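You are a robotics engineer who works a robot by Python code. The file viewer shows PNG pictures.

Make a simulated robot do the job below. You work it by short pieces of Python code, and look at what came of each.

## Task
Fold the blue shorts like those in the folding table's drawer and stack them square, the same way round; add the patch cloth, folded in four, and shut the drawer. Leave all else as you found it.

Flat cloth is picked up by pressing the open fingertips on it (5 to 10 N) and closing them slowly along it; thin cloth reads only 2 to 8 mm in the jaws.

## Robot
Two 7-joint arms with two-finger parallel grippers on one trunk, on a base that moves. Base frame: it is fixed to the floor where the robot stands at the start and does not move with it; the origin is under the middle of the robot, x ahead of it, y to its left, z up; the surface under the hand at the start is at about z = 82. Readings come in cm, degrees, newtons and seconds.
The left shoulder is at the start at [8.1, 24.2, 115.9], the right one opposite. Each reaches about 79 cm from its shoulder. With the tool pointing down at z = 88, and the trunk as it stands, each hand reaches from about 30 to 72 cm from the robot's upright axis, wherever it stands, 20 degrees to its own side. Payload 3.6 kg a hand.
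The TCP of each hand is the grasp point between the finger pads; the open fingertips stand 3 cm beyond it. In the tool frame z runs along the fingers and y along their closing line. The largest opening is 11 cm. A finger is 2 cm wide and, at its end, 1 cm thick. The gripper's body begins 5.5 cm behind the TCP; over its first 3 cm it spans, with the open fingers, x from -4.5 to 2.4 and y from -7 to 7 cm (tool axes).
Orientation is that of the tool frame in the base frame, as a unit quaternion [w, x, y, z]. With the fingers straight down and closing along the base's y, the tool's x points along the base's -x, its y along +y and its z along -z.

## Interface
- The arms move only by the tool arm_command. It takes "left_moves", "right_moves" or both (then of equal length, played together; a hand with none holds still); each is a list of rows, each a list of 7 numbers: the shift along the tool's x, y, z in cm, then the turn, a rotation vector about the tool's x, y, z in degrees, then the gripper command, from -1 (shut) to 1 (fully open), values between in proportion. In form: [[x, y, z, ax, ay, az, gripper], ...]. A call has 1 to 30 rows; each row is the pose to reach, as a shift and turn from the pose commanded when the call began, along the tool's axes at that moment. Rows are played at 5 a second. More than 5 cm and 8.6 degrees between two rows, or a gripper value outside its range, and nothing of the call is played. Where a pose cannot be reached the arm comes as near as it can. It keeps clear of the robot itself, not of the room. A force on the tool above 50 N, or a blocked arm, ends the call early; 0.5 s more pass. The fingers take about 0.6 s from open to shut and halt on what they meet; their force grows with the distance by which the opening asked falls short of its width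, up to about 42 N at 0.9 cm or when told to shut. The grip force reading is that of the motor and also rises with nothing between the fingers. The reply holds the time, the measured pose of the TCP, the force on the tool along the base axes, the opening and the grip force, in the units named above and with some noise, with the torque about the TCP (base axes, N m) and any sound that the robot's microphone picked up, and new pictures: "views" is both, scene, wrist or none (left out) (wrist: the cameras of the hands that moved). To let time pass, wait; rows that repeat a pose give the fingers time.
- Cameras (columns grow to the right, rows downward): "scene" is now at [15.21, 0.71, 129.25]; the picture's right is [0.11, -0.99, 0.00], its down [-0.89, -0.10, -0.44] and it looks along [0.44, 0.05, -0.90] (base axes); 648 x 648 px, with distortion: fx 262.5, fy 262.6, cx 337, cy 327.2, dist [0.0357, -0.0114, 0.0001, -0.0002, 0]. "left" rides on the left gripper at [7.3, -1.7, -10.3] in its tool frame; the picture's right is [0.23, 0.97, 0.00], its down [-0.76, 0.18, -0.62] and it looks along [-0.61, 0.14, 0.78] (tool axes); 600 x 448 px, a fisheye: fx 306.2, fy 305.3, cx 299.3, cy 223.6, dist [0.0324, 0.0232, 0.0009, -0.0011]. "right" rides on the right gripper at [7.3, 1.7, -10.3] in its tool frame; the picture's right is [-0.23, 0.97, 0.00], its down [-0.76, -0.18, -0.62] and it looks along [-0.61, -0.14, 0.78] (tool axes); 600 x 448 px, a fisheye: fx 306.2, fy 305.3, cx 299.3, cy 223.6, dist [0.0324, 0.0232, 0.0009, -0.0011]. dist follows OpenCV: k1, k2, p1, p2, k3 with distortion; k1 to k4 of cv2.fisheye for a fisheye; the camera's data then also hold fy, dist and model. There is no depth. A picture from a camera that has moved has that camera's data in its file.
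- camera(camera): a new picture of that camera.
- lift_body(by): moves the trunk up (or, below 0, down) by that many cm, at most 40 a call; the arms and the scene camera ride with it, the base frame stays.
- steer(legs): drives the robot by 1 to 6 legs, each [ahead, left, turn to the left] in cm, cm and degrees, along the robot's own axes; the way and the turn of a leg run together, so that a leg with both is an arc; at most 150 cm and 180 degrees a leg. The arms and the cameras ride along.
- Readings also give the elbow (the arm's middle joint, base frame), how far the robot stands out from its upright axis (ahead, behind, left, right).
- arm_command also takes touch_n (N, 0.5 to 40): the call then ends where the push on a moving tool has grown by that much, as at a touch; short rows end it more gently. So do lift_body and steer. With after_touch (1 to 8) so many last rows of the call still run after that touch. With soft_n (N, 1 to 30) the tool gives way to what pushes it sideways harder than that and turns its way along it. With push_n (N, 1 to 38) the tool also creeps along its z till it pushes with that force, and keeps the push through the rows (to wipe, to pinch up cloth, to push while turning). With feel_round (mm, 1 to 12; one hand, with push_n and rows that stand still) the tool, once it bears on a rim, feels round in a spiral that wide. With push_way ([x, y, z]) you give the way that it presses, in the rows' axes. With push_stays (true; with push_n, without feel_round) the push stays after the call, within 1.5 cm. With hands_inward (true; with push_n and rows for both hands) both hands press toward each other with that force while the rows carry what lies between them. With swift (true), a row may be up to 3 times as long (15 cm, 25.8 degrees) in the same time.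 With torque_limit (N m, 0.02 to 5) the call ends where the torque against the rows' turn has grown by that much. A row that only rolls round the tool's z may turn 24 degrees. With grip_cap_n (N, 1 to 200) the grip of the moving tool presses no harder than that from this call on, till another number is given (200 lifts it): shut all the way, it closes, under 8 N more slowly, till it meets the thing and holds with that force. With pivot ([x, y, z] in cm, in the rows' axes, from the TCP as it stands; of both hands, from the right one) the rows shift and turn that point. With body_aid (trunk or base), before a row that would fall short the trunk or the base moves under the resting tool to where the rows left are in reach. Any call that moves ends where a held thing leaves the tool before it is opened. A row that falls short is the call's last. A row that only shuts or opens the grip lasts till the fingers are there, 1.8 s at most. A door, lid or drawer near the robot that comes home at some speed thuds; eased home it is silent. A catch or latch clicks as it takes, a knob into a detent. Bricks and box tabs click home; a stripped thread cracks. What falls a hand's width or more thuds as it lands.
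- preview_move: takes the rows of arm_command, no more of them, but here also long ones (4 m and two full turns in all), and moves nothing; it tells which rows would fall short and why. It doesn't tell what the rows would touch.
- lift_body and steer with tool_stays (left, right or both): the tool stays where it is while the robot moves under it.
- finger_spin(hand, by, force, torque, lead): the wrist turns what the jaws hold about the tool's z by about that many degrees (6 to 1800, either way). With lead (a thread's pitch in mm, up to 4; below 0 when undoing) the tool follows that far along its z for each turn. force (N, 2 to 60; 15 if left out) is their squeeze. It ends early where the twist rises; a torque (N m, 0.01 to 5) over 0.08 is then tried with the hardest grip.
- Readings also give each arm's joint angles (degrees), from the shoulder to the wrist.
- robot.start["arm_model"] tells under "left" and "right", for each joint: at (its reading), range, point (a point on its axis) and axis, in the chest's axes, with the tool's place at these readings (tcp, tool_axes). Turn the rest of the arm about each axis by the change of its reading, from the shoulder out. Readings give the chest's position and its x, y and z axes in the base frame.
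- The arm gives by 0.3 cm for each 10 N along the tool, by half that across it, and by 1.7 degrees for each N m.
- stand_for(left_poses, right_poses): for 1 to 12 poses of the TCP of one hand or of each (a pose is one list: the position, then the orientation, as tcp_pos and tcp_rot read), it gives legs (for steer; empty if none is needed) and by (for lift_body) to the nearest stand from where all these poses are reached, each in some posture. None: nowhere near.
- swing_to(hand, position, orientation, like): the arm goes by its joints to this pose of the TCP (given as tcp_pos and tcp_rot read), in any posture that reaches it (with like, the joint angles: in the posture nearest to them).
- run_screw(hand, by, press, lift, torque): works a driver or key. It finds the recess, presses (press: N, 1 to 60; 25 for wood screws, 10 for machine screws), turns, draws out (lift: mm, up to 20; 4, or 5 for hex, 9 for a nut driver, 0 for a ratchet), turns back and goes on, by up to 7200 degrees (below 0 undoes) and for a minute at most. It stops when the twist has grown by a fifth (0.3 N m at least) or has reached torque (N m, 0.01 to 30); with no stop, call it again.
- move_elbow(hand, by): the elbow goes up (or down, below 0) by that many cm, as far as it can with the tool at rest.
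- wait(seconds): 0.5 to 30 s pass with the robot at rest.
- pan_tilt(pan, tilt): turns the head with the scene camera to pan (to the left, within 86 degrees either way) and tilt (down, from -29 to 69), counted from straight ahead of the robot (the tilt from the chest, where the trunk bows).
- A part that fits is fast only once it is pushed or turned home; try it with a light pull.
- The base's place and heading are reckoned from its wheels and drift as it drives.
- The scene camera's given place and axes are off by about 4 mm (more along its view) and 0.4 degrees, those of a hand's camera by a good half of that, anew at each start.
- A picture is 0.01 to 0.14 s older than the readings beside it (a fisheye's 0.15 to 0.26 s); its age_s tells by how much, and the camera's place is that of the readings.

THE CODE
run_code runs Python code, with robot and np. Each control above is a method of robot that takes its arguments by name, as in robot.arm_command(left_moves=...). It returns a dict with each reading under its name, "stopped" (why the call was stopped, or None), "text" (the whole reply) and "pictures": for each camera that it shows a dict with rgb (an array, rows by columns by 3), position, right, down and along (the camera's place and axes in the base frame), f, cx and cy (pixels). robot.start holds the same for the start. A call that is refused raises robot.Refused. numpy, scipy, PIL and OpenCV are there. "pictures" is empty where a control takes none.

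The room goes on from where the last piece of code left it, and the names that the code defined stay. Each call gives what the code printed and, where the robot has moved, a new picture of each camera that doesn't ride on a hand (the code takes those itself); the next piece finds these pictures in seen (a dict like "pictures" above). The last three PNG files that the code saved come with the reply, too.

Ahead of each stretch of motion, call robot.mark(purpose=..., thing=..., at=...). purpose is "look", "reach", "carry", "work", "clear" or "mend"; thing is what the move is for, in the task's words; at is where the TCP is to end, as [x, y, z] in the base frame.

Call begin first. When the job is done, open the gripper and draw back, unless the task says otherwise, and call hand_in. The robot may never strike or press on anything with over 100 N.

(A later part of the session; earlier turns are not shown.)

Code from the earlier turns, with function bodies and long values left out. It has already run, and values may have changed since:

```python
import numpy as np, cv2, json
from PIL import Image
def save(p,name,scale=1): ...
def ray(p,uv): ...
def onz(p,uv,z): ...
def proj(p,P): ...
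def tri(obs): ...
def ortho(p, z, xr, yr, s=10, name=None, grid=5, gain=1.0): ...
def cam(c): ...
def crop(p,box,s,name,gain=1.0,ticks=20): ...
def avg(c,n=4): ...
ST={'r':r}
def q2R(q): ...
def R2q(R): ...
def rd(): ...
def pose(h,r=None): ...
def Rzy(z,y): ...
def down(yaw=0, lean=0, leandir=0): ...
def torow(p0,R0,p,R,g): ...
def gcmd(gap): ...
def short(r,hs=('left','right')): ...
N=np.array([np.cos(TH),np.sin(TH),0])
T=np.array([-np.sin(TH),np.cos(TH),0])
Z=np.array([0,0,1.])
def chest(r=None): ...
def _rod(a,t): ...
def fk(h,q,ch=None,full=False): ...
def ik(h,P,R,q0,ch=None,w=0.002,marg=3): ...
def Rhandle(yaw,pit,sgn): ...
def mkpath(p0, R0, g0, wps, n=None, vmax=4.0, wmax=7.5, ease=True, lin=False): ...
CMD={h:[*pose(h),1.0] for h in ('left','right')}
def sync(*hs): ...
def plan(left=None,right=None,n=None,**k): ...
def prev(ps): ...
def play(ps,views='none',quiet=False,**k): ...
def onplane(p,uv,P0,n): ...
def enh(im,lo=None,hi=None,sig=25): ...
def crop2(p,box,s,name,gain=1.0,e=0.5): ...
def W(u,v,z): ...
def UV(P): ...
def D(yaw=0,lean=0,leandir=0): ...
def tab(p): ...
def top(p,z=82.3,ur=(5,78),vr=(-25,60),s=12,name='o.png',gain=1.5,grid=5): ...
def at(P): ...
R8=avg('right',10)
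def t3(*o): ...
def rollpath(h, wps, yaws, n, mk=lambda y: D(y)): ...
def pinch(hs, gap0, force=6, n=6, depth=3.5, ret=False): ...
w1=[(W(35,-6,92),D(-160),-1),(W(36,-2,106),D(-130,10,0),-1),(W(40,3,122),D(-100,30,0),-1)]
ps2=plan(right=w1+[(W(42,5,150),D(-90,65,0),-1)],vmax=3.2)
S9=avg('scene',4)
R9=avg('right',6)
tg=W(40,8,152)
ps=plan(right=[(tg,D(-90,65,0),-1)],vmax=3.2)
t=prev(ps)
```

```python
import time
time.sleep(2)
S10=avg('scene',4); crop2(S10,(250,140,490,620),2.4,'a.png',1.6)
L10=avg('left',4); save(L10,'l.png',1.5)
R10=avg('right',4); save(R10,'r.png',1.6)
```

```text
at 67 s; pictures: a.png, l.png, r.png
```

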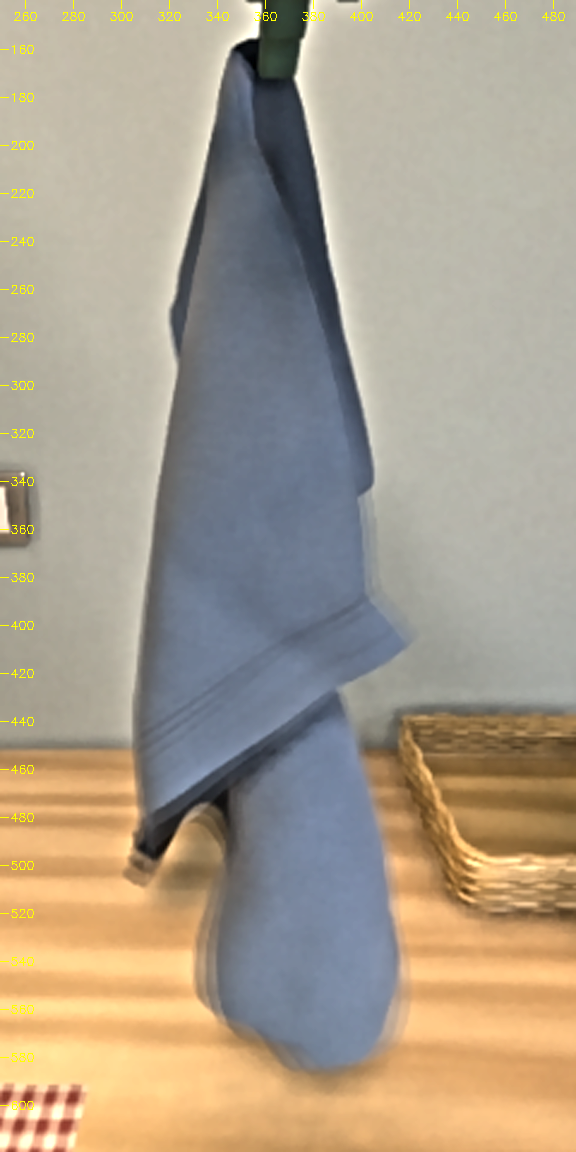

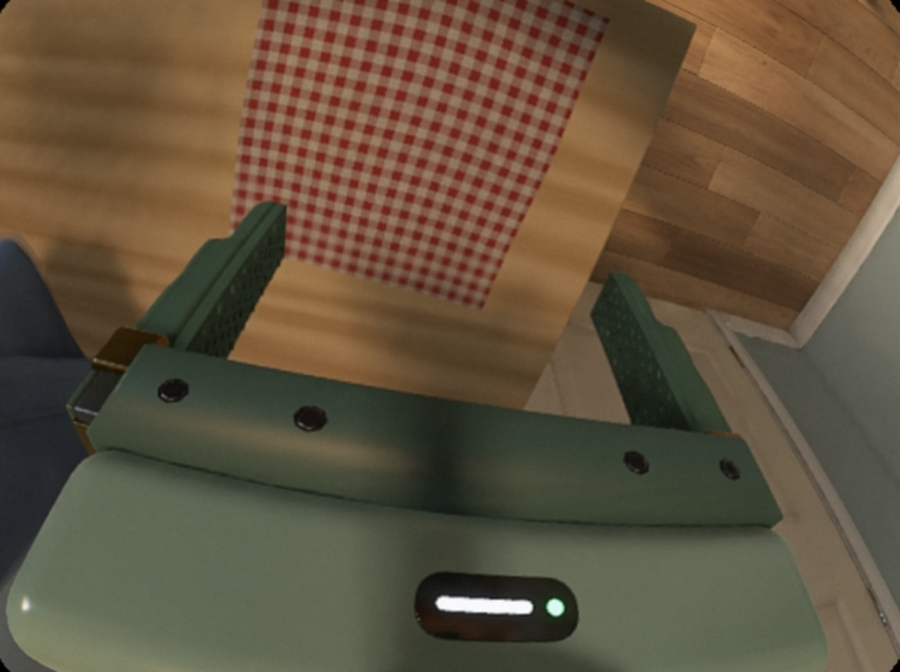

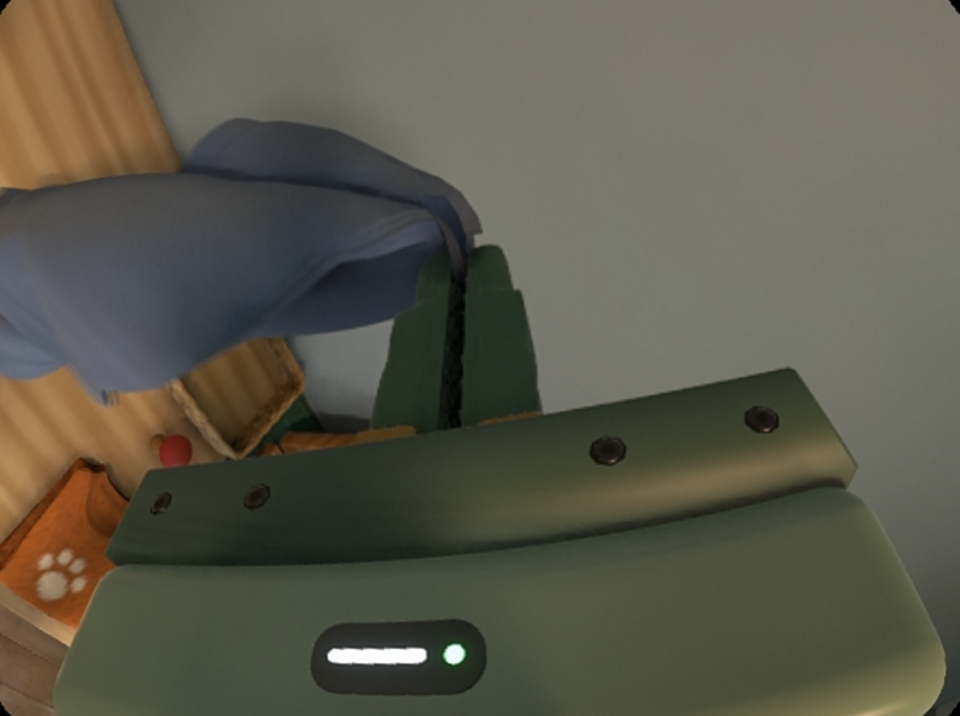

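```python
r=robot.wait(seconds=5); ST['r']=r
ims=[];Ss=[]
for i in range(4):
    s=cam('scene'); Ss.append(s); ims.append(crop2(s,(280,330,440,610),3,None,1.6))
Image.fromarray(np.hstack(ims)).save('a.png')
R10=cam('right'); crop2(R10,(0,60,200,280),4,'b.png',1.7)
L10=cam('left'); crop2(L10,(0,130,140,420),3,'c.png',1.9)
```

```text
at 77 s; pictures: scene, a.png, b.png, c.png
```

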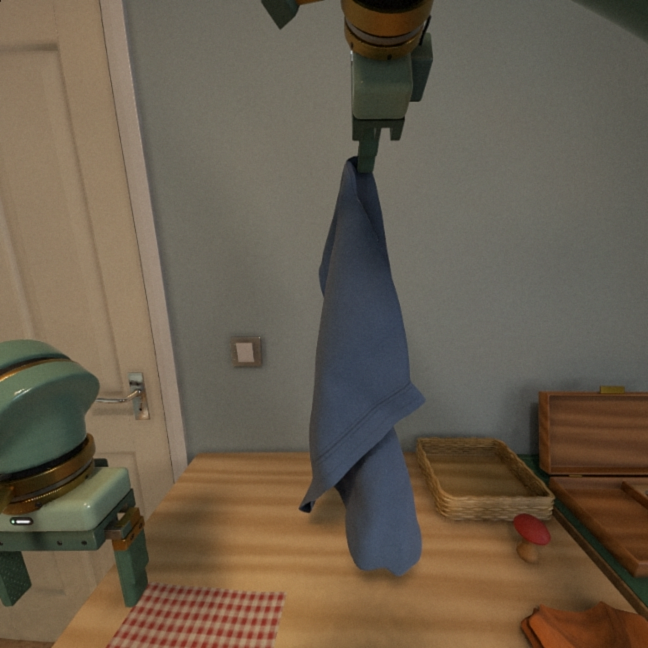

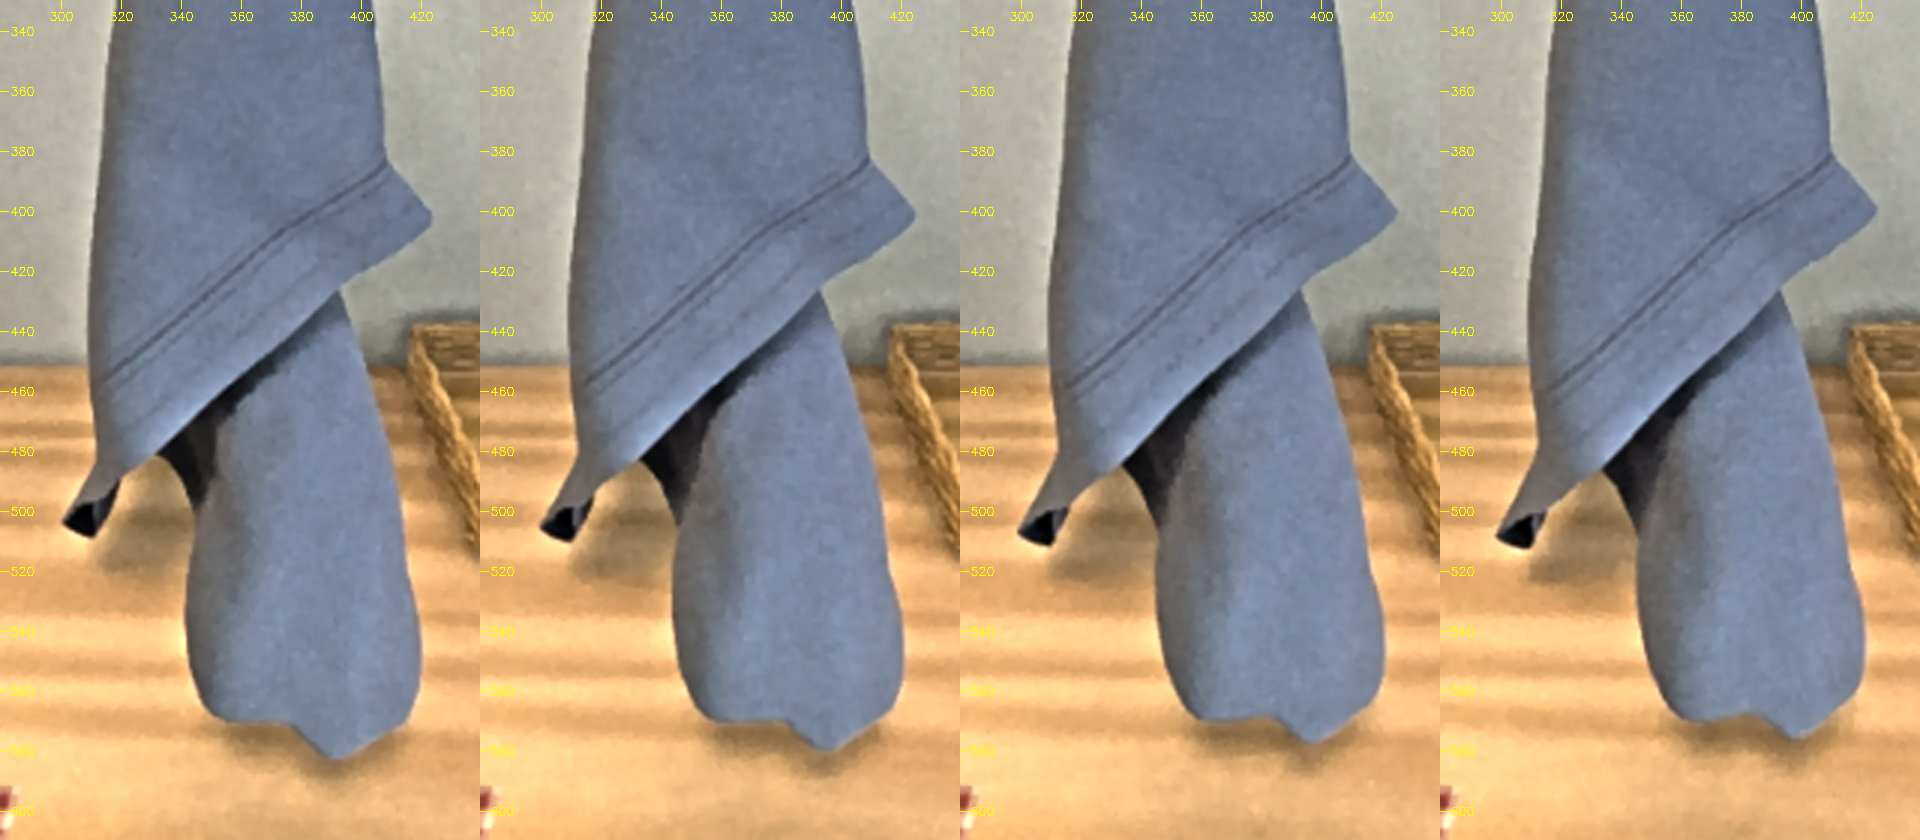

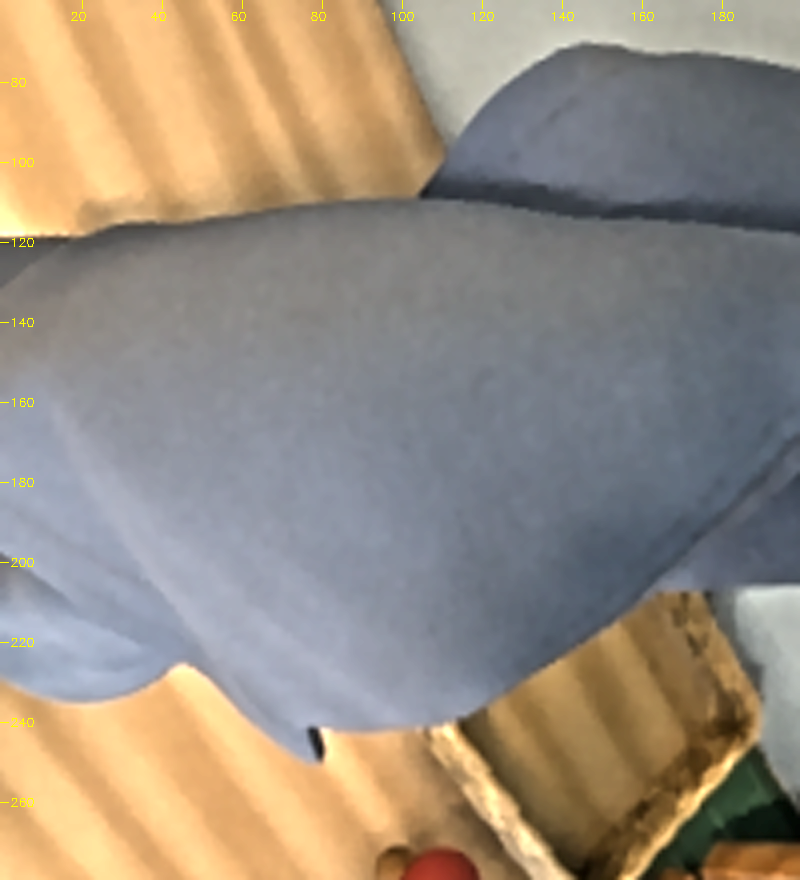

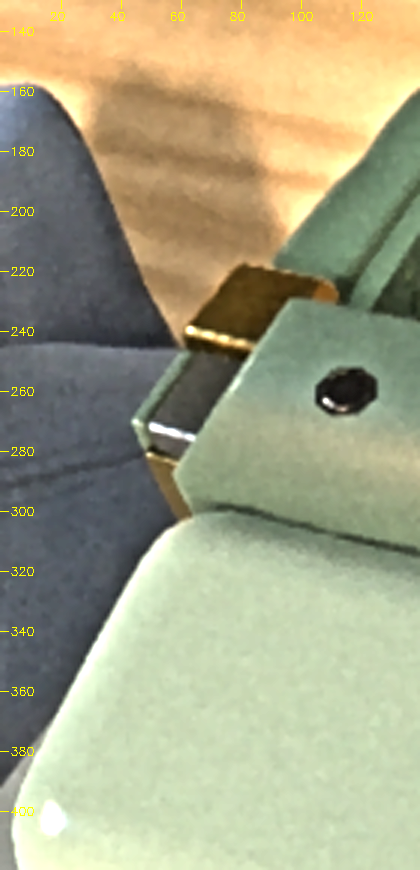

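```python
s=Ss[-1]
print('A',t3((s,(425,400)),(R10,(79,250))))
p,R=pose('right'); tip=p+R.apply([0,0,2.5]); print('tip',UV(tip))
for u in (35,40,45,50,55):
    X=onplane(s,[(425,400),(304,508),(398,575),(312,480),(321,270)],W(u,0,0),N); print(u,UV(X).round(1).tolist(),np.linalg.norm(X-tip,axis=1))
print('lobe',t3((s,(400,575)),(L10,(5,157))))
print('band L',t3((s,(315,487)),(L10,(30,245))))
```

```text
A (array([ 38.81,  -0.44, 118.79]), array([0.02, 0.02]))
tip [ 42.15   8.4  150.69]
35 [[35.0, 0.9, 120.8], [35.0, 16.8, 104.6], [35.0, 3.2, 93.1], [35.0, 15.6, 109.1], [35.0, 14.0, 137.0]] [31.66 47.36 58.28 42.85 16.43]
40 [[40.0, -0.9, 118.2], [40.0, 17.5, 99.4], [40.0, 1.7, 86.0], [40.0, 16.1, 104.6], [40.0, 14.3, 137.0]] [33.88 52.1  65.04 46.8  15.03]
45 [[45.0, -2.7, 115.6], [45.0, 18.2, 94.2], [45.0, 0.3, 79.0], [45.0, 16.6, 100.1], [45.0, 14.6, 137.1]] [36.94 57.37 72.24 51.34 15.23]
50 [[50.0, -4.6, 113.0], [50.0, 18.9, 89.0], [50.0, -1.2, 71.9], [50.0, 17.1, 95.6], [50.0, 14.8, 137.1]] [40.63 63.03 79.75 56.31 16.98]
55 [[55.0, -6.4, 110.4], [55.0, 19.6, 83.9], [55.0, -2.7, 64.9], [55.0, 17.7, 91.1], [55.0, 15.1, 137.1]] [44.8  68.98 87.49 61.63 19.86]
lobe (array([36.28,  2.51, 91.13]), array([0.09, 0.09]))
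band L (array([ 38.74,  15.48, 102.88]), array([1.17, 1.17]))
at 77 s; pictures: none, as the robot has not moved
```

```python
RB=D(90,65,-90)
tg=W(42,31,102)
ps=plan(left=[(W(33,37,107),D(45,30,-90),gcmd(9)),(tg,RB,gcmd(8))]); t=prev(ps);print(len(ps['left']),t)
robot.mark(purpose="reach",thing="blue shorts' waist corner",at=at(tg))
if 'every row' in t:
    r=play(ps)
    L11=cam('left');S11=cam('scene')
    crop2(L11,(60,0,540,330),2.2,'a.png',1.8); crop2(S11,(180,330,440,610),3,'b.png',1.6)
```

```text
15 every row is in reach
t 81.5 stopped: None base [-13.3, 13.2, -4.3] chest [-7.39, 12.93, 116.19]
  left [44.04, 28.03, 102.08] [-0.392, -0.575, 0.617, -0.366] F [2.5, -1.2, -0.9] gap 7.96 gf 0.0 J [61.5, 39.7, -34.0, 79.5, -96.0, 98.4, -94.1] elb [18.7, 53.9, 102.21]
  >> left joints allow a turn about the tool's z of: [70.0, -270.0]
at 82 s; pictures: scene, a.png, b.png
```

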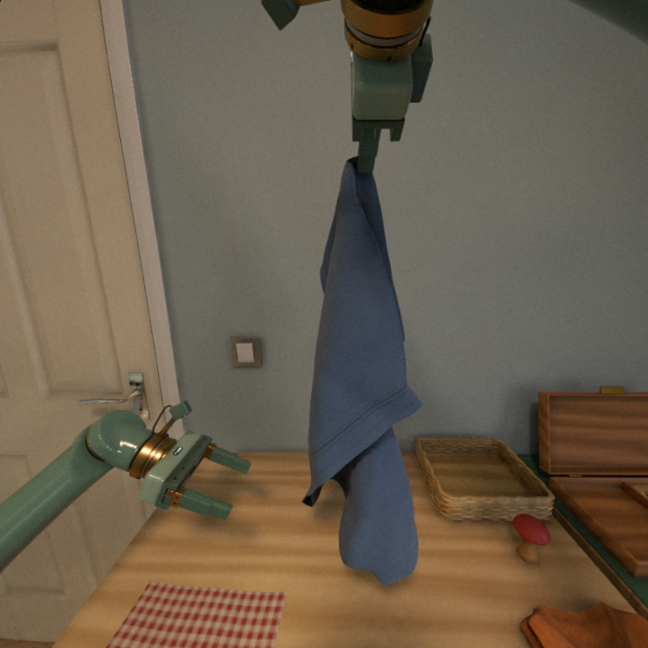

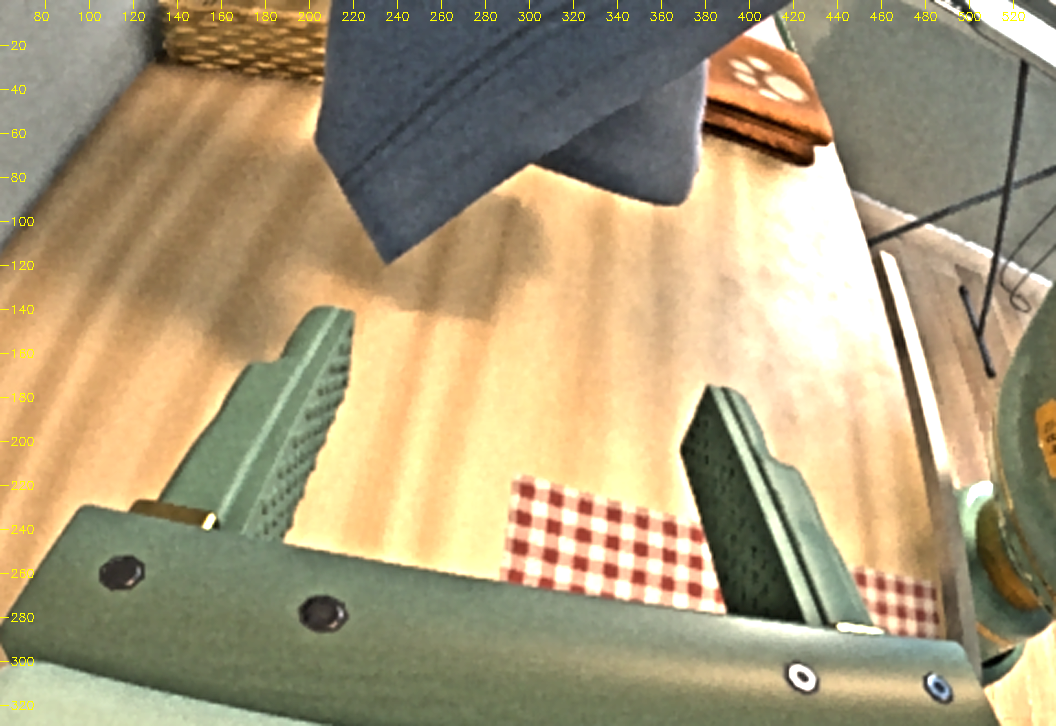

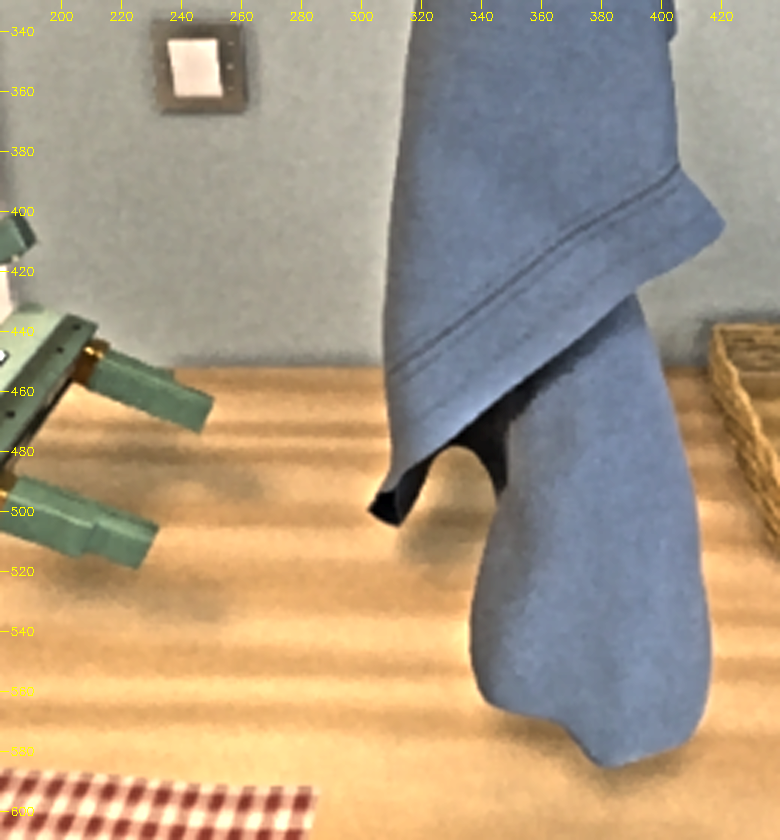

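```python
def bluemask(p):
    f=cv2.GaussianBlur(p['rgb'].astype(np.float32),(0,0),0.8); return ((f[...,2]>f[...,0]*1.12)|(f.mean(2)<22))&(f[...,2]>=f[...,1]*1.0)
def extreme(p,box,d):
    m=bluemask(p); x0,y0,x1,y1=box; ys,xs=np.nonzero(m[y0:y1,x0:x1]); s=xs*d[0]+ys*d[1]; k=s>=s.max()-1.0
    return (xs[k].mean()+x0,ys[k].mean()+y0)
out=[]
for i in range(7):
    l=cam('left');s=cam('scene')
    a=extreme(l,(190,60,290,136),(0,1)); b=extreme(s,(285,470,328,530),(-0.5,0.86))
    X,e=t3((l,a),(s,b)); out.append(X); print(np.round(a),np.round(b),X,e)
print(np.mean(out,0))
B=np.mean(out,0)
print('edge pts',UV(onplane(L11,[(235,119),(300,73),(400,10),(203,64)],W(0,B[1],0),T)))
```

```text
[259. 125.] [304. 509.] [44.94 18.41 93.73] [0.24 0.24]
[260. 125.] [303. 510.] [44.89 18.43 93.77] [0.22 0.22]
[260. 125.] [303. 510.] [44.85 18.43 93.79] [0.23 0.23]
[260. 125.] [303. 510.] [44.88 18.43 93.76] [0.23 0.23]
[260. 125.] [304. 509.] [44.91 18.41 93.75] [0.25 0.25]
[260. 124.] [304. 509.] [44.87 18.39 93.83] [0.22 0.22]
[259. 125.] [304. 509.] [44.94 18.41 93.73] [0.24 0.24]
[44.9  18.41 93.77]
edge pts [[ 46.97  18.41  93.74]
 [ 42.55  18.41  99.8 ]
 [ 37.87  18.41 106.47]
 [ 49.67  18.41  99.01]]
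at 84 s; pictures: none, as the robot has not moved
```

```python
def Hz(yaw,pitch,camdir):
    # tool z: heading yaw (table frame), pitch down; tool x as near camdir (table frame) as can be
    a,b=np.radians([yaw,pitch]); z=W(np.cos(a)*np.cos(b),np.sin(a)*np.cos(b),-np.sin(b)); x=W(*camdir); x=x-z*(x@z)
    return Rzy(z,np.cross(z,x))
RB=Hz(-30,-8,(0,0,1)); zb=RB.apply([0,0,1])
GB=W(43.7,18.0,96.4)
ps=plan(left=[(GB-7*zb+0.5*Z,RB,gcmd(6.5))],vmax=3); t=prev(ps);print(len(ps['left']),t)
q,e=ik('left',GB-7*zb,RB,np.array(ST['r']['left_joint angles']));print(q,e);print(UV(fk('left',q,full=True)[2]))
robot.mark(purpose="reach",thing="blue shorts' waist corner",at=at(GB))
if 'every row' in t:
    r=play(ps)
    L11=cam('left');S11=cam('scene')
    crop2(L11,(60,0,540,330),2.2,'a.png',1.8); crop2(S11,(180,400,440,640),3,'b.png',1.6)
```

```text
10 every row is in reach
[   3.88  -13.54   -1.33  116.76 -130.26   41.8   -77.03] 0.0021840711845725756
[[ -6.29  29.75 115.87]
 [ -6.26  36.55 115.87]
 [ -7.21  34.36 106.83]
 [ -6.55  29.17  85.42]
 [  3.11  29.28  85.98]
 [ 21.4   30.87  92.78]
 [ 26.13  28.15  93.54]]
t 86.2 stopped: None base [-13.3, 13.2, -4.3] chest [-7.41, 12.92, 116.19]
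  left [39.0, 18.76, 96.02] [0.219, 0.627, -0.192, 0.723] F [1.1, -0.4, -0.4] gap 6.44 gf 0.0 J [6.5, 4.6, -14.2, 117.9, -139.4, 23.2, -44.7] elb [-2.61, 38.61, 84.61]
  >> left joints allow a turn about the tool's z of: [160.0, -30.0]
at 87 s; pictures: scene, a.png, b.png
```

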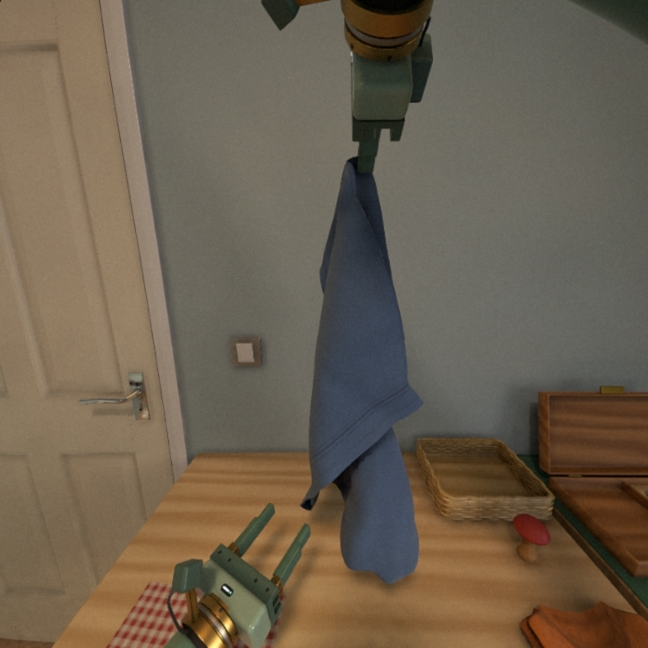

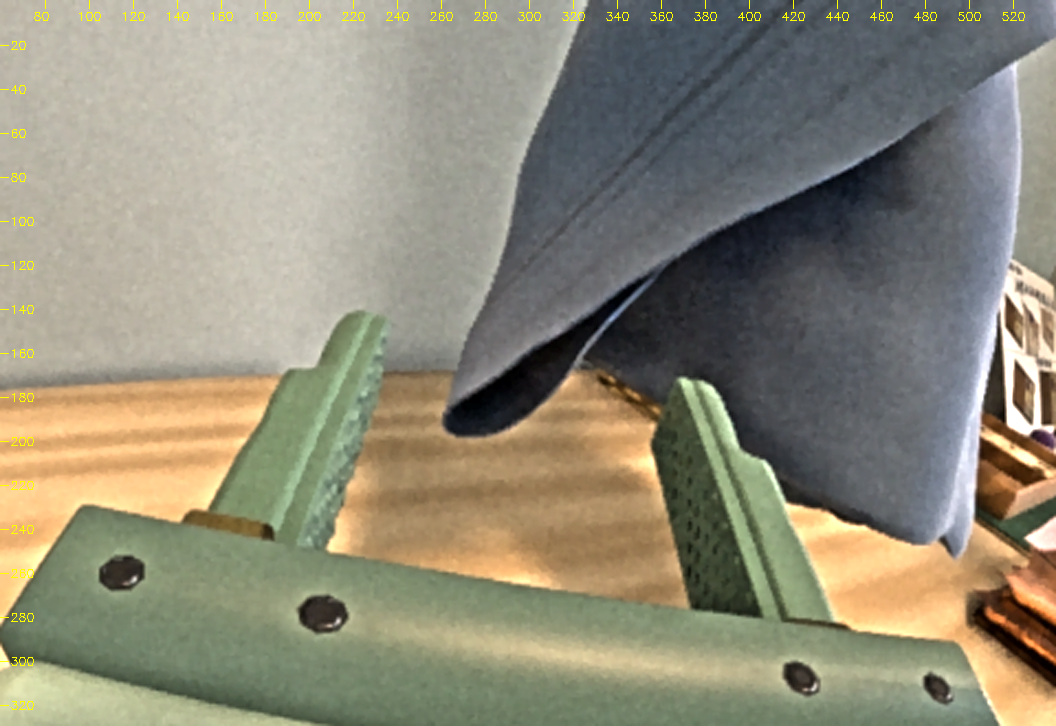

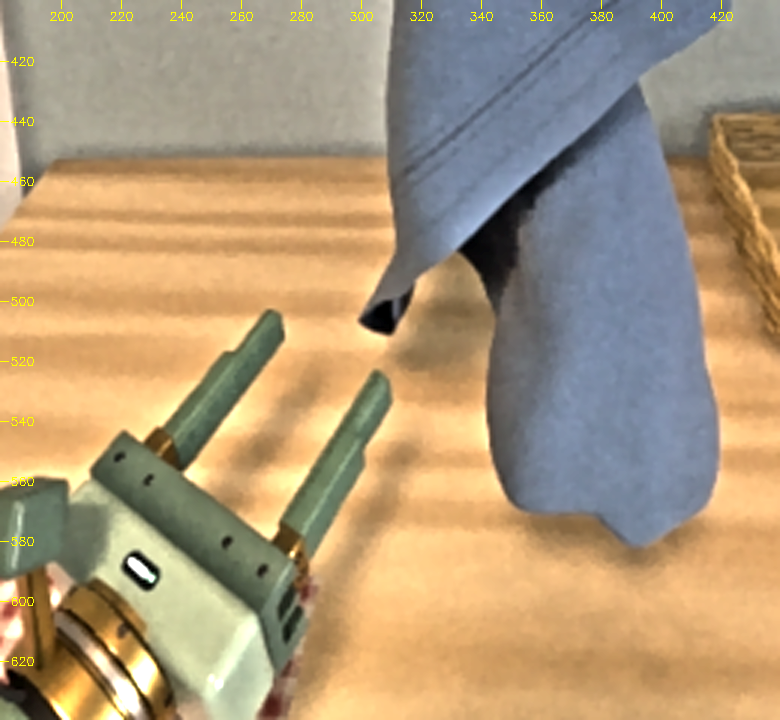

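```python
robot.mark(purpose="reach",thing="blue shorts' waist corner",at=at(GB))
r=robot.move_elbow(hand='left',by=8); short(r,['left'])
print(UV(fk('left',r['left_joint angles'],full=True)[2]))
out=[]
for i in range(6):
    l=cam('left');s=cam('scene')
    a=extreme(l,(240,150,345,230),(-0.7,0.7)); b=extreme(s,(290,480,328,520),(-0.8,0.6))
    X,e=t3((l,a),(s,b)); out.append(X); print(np.round(a),np.round(b),X,e); time.sleep(0.15)
crop2(l,(60,0,540,330),2.2,'a.png',1.8)
```

```text
t 88.1 stopped: None base [-13.3, 13.2, -4.3] chest [-7.42, 12.93, 116.22]
  left [39.01, 18.78, 96.04] [0.219, 0.627, -0.192, 0.723] F [1.1, -0.7, -0.5] gap 6.44 gf 0.2 J [8.8, 12.1, -19.8, 117.9, -154.3, 17.1, -21.4] elb [-1.1, 42.31, 85.11]
  >> left hand out of reach, approached as far as the arm can: row 1
[[ -6.32  29.74 115.91]
 [ -6.29  36.54 115.91]
 [ -6.44  38.5  106.76]
 [ -4.08  42.1   85.15]
 [  4.88  38.55  86.02]
 [ 21.27  30.83  93.46]
 [ 25.99  28.12  94.25]]
[261. 188.] [305. 505.] [46.95 18.19 92.54] [0.31 0.31]
[266. 195.] [303. 510.] [45.92 18.33 92.49] [0.35 0.35]
[269. 198.] [303. 511.] [45.64 18.27 92.47] [0.43 0.43]
[268. 198.] [303. 511.] [45.67 18.28 92.47] [0.4 0.4]
[268. 198.] [304. 510.] [45.76 18.25 92.46] [0.45 0.45]
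[269. 198.] [303. 511.] [45.63 18.27 92.48] [0.43 0.43]
at 89 s; pictures: scene, a.png
```

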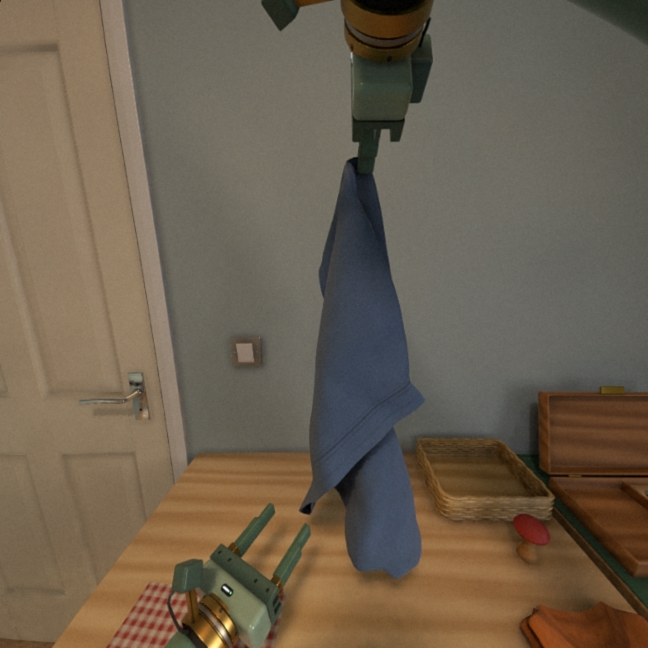

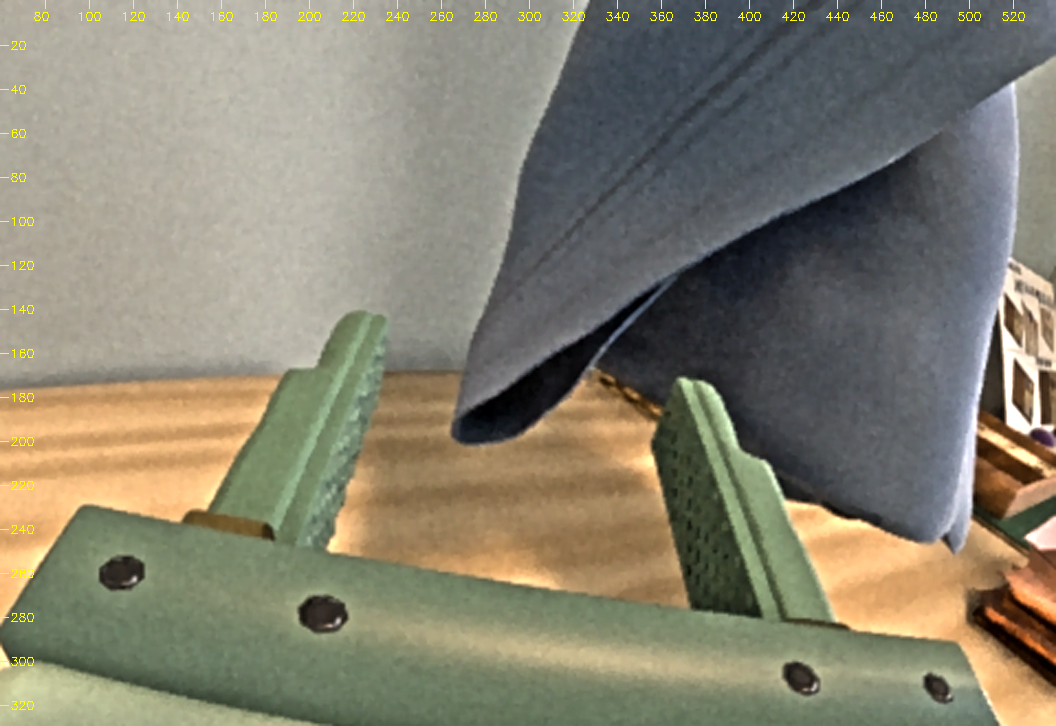

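```python
pl0=pose('left')[0];pr0=pose('right')[0]
robot.mark(purpose="reach",thing="blue shorts' waist corner",at=at(GB+8*Z))
r=robot.lift_body(by=8); short(r); sync()
print(r['chest axes'],pose('left')[0]-pl0,pose('right')[0]-pr0)
print(UV(fk('left',r['left_joint angles'],full=True)[2]))
for i in range(6):
    l=cam('left');s=cam('scene')
    a=extreme(l,(240,150,345,230),(-0.7,0.7)); print(a,UV(onplane(l,a,W(46,0,0),N)));time.sleep(0.15)
crop2(l,(60,0,540,330),2.2,'a.png',1.8)
```

```text
t 91.0 stopped: None base [-13.31, 13.2, -4.3] chest [-9.8, 13.1, 124.09]
  left [39.04, 18.78, 103.88] [0.22, 0.626, -0.192, 0.723] F [1.0, -0.6, -0.6] gap 6.44 gf 0.0 J [6.7, 4.4, -13.9, 113.1, -136.1, 22.9, -47.0] elb [-2.7, 38.5, 92.8]
  right [40.47, 5.58, 159.58] [0.395, 0.615, 0.577, 0.365] F [-0.2, -0.4, -1.9] gap 0.3 gf 42.6 J [154.0, 0.8, -99.6, 45.4, -116.0, 93.4, -73.5] elb [7.29, -9.91, 150.2]
[[0.9918, -0.0736, -0.1043], [0.074, 0.9973, -0.0001], [0.104, -0.0077, 0.9945]] [0.03 0.   7.84] [ 0.12 -0.04  7.82]
[[ -8.68  29.75 123.91]
 [ -8.66  36.55 123.91]
 [ -8.53  37.26 114.58]
 [ -5.42  38.23  92.79]
 [  3.9   35.81  93.66]
 [ 21.27  30.84 101.22]
 [ 26.    28.12 102.  ]]
(np.float64(260.625), np.float64(182.0)) [[ 46.    18.61 101.12]]
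(np.float64(266.0), np.float64(199.375)) [[46.   17.95 99.75]]
(np.float64(270.2857142857143), np.float64(200.71428571428572)) [[46.   17.56 99.61]]
(np.float64(258.4), np.float64(185.6)) [[ 46.    18.78 100.92]]
(np.float64(259.4), np.float64(184.6)) [[ 46.    18.72 101.  ]]
(np.float64(269.8333333333333), np.float64(193.0)) [[ 46.    17.73 100.27]]
at 96 s; pictures: scene, a.png
```

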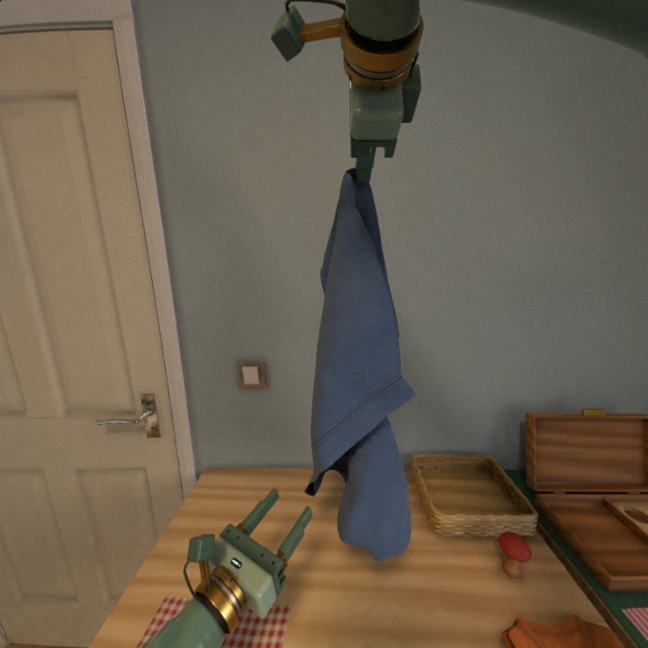

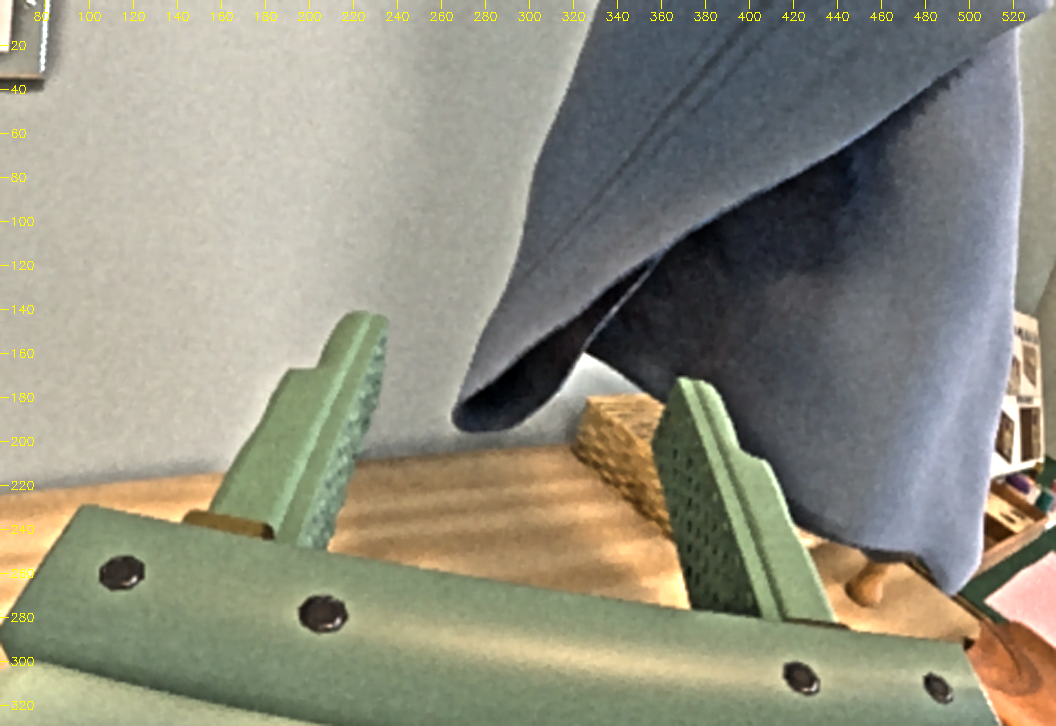

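```python
RB=Hz(-28,-18,(0,0,1))
GB=W(44.3,18.0,102.9)
ps=plan(left=[(GB,RB,gcmd(6.5))],vmax=2); 
ps['left']+=[(GB,RB,gcmd(3)),(GB,RB,-1),(GB,RB,-1)]
t=prev(ps);print(t)
robot.mark(purpose="reach",thing="blue shorts' waist corner",at=at(GB))
if 'every row' in t:
    r=play(ps)
    l=cam('left');s=cam('scene')
    crop2(l,(60,0,540,330),2.2,'a.png',1.8); crop2(s,(220,380,440,600),3,'b.png',1.6)
```

```text
every row is in reach
t 111.5 stopped: None base [-13.3, 13.2, -4.3] chest [-9.84, 13.1, 124.09]
  left [45.39, 14.89, 103.05] [0.224, 0.566, -0.16, 0.777] F [0.9, -0.3, -0.5] gap 0.37 gf 10.7 J [26.9, 15.1, -38.0, 89.8, -112.5, -15.9, -36.8] elb [7.4, 42.5, 96.2]
  >> left joints allow a turn about the tool's z of: [170.0, -210.0]
at 112 s; pictures: scene, a.png, b.png
```

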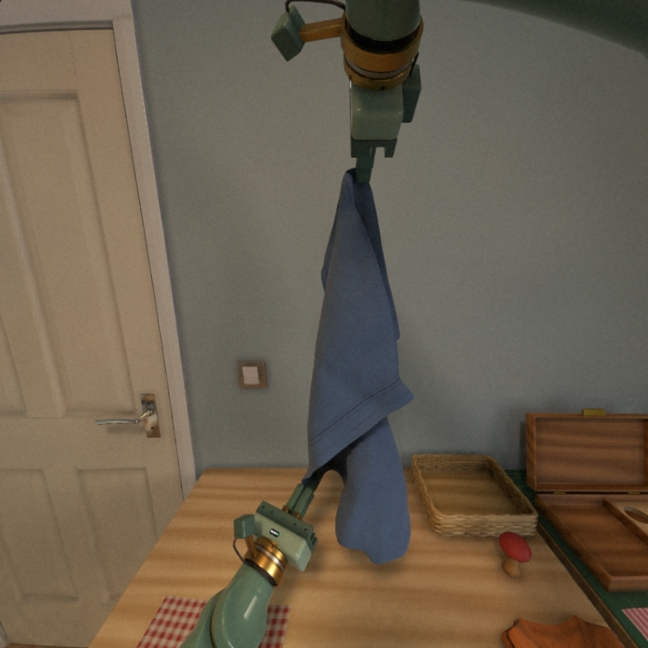

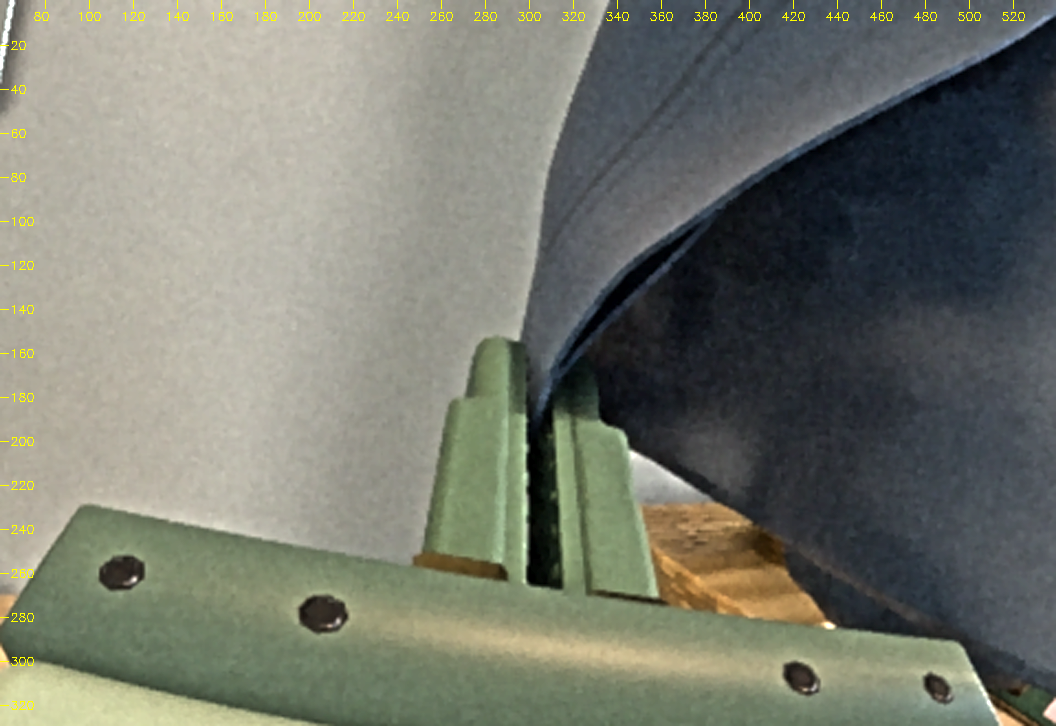

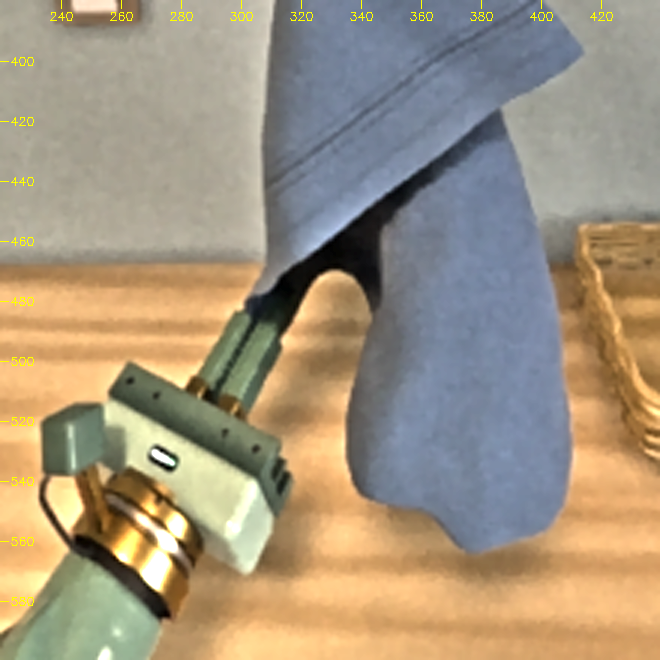

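```python
RL=Hz(0,40,(0,-1,0))
wl=[(W(42,28,118),Hz(-20,10,(0,-0.7,0.7)),-1),(W(38,24,136),RL,-1)]
wr=[(W(44,-6,132),D(-90,50,0),-1),(W(50,2,98),D(-90,30,0),-1)]
ps=plan(left=wl,right=wr,vmax=3.0); t=prev(ps);print(len(ps['left']),t)
robot.mark(purpose="work",thing="blue shorts",at=at(wl[-1][0]))
if 'every row' in t:
    r=play(ps)
    s=cam('scene'); crop2(s,(180,200,520,648),2.2,'b.png',1.6)
```

```text
23 every row is in reach
t 117.0 stopped: None base [-13.31, 13.2, -4.3] chest [-9.83, 13.12, 124.12]
  left [39.68, 21.33, 136.11] [0.287, -0.617, 0.665, -0.308] F [1.3, -0.5, -2.5] gap 0.37 gf 11.4 J [127.4, 31.2, -82.6, 102.0, 110.2, -110.9, -164.5] elb [18.61, 48.9, 138.99]
  right [49.93, -1.44, 98.18] [0.189, 0.707, 0.658, 0.176] F [0.0, 0.1, 0.2] gap 0.3 gf 42.5 J [97.4, 16.7, -110.8, 72.0, -129.0, 65.5, -40.8] elb [20.39, -19.7, 123.69]
  >> left joints allow a turn about the tool's z of: [10.0, -360.0]
  >> right joints allow a turn about the tool's z of: [230.0, -140.0]
at 117 s; pictures: scene, b.png
```

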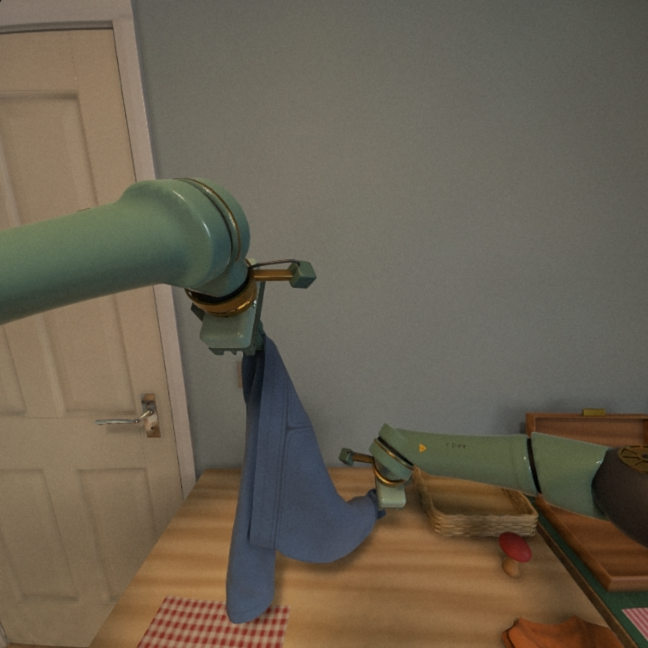

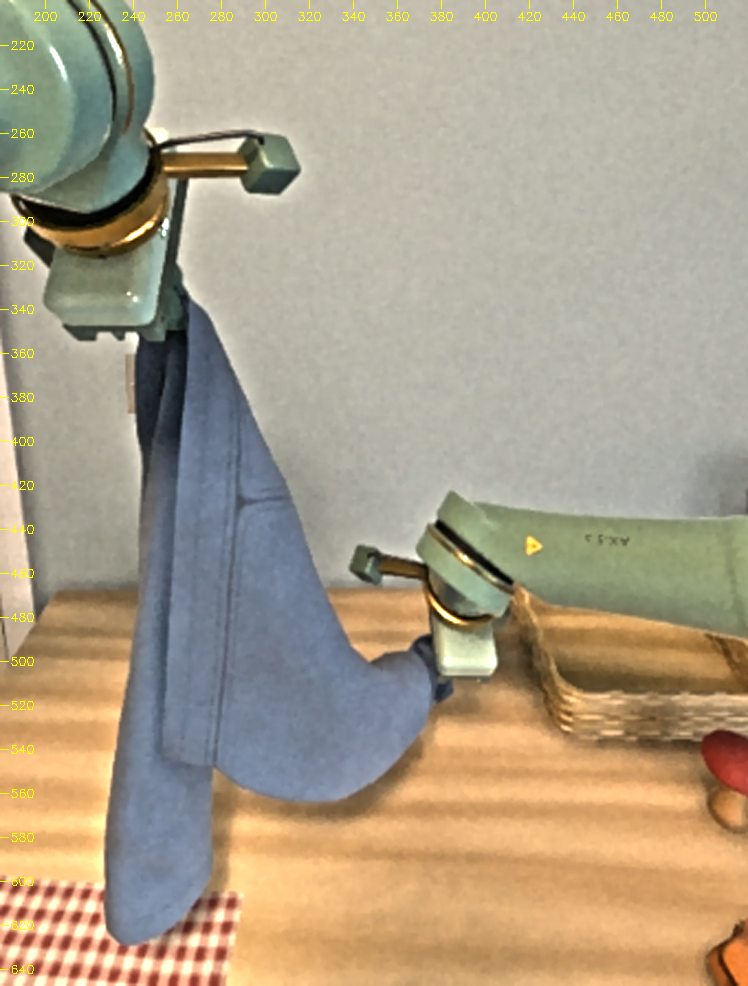

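```python
p,R,g=CMD['right']
RR=Hz(50,35,(0,0,1))
tg=W(33,0,106)
ps=plan(right=[(p+W(-3,-2,4),R,gcmd(6)),(tg,RR,gcmd(7))],vmax=3.0)
ps['right']=[(p,R,gcmd(4))]+ps['right']
t=prev(ps);print(len(ps['right']),t)
robot.mark(purpose="reach",thing="blue shorts' other waist corner",at=at(tg))
if 'every row' in t:
    r=play(ps); print(r['left_finger_gap'],r['left_grasp_force'])
    s=cam('scene'); crop2(s,(160,300,460,648),3,'b.png',1.6)
    rr=cam('right'); crop2(rr,(0,0,600,330),1.8,'a.png',1.8)
```

```text
12 every row is in reach
t 124.8 stopped: None base [-13.3, 13.2, -4.3] chest [-9.84, 13.14, 124.18]
  right [32.82, -2.22, 106.19] [-0.18, 0.818, 0.343, 0.425] F [0.2, -0.1, 0.4] gap 6.96 gf 0.0 J [80.2, 59.0, -85.8, 126.1, -137.0, 41.8, 19.3] elb [6.28, -37.61, 119.2]
  >> right joints allow a turn about the tool's z of: [210.0, -240.0]
0.37 10.5
at 126 s; pictures: scene, b.png, a.png
```

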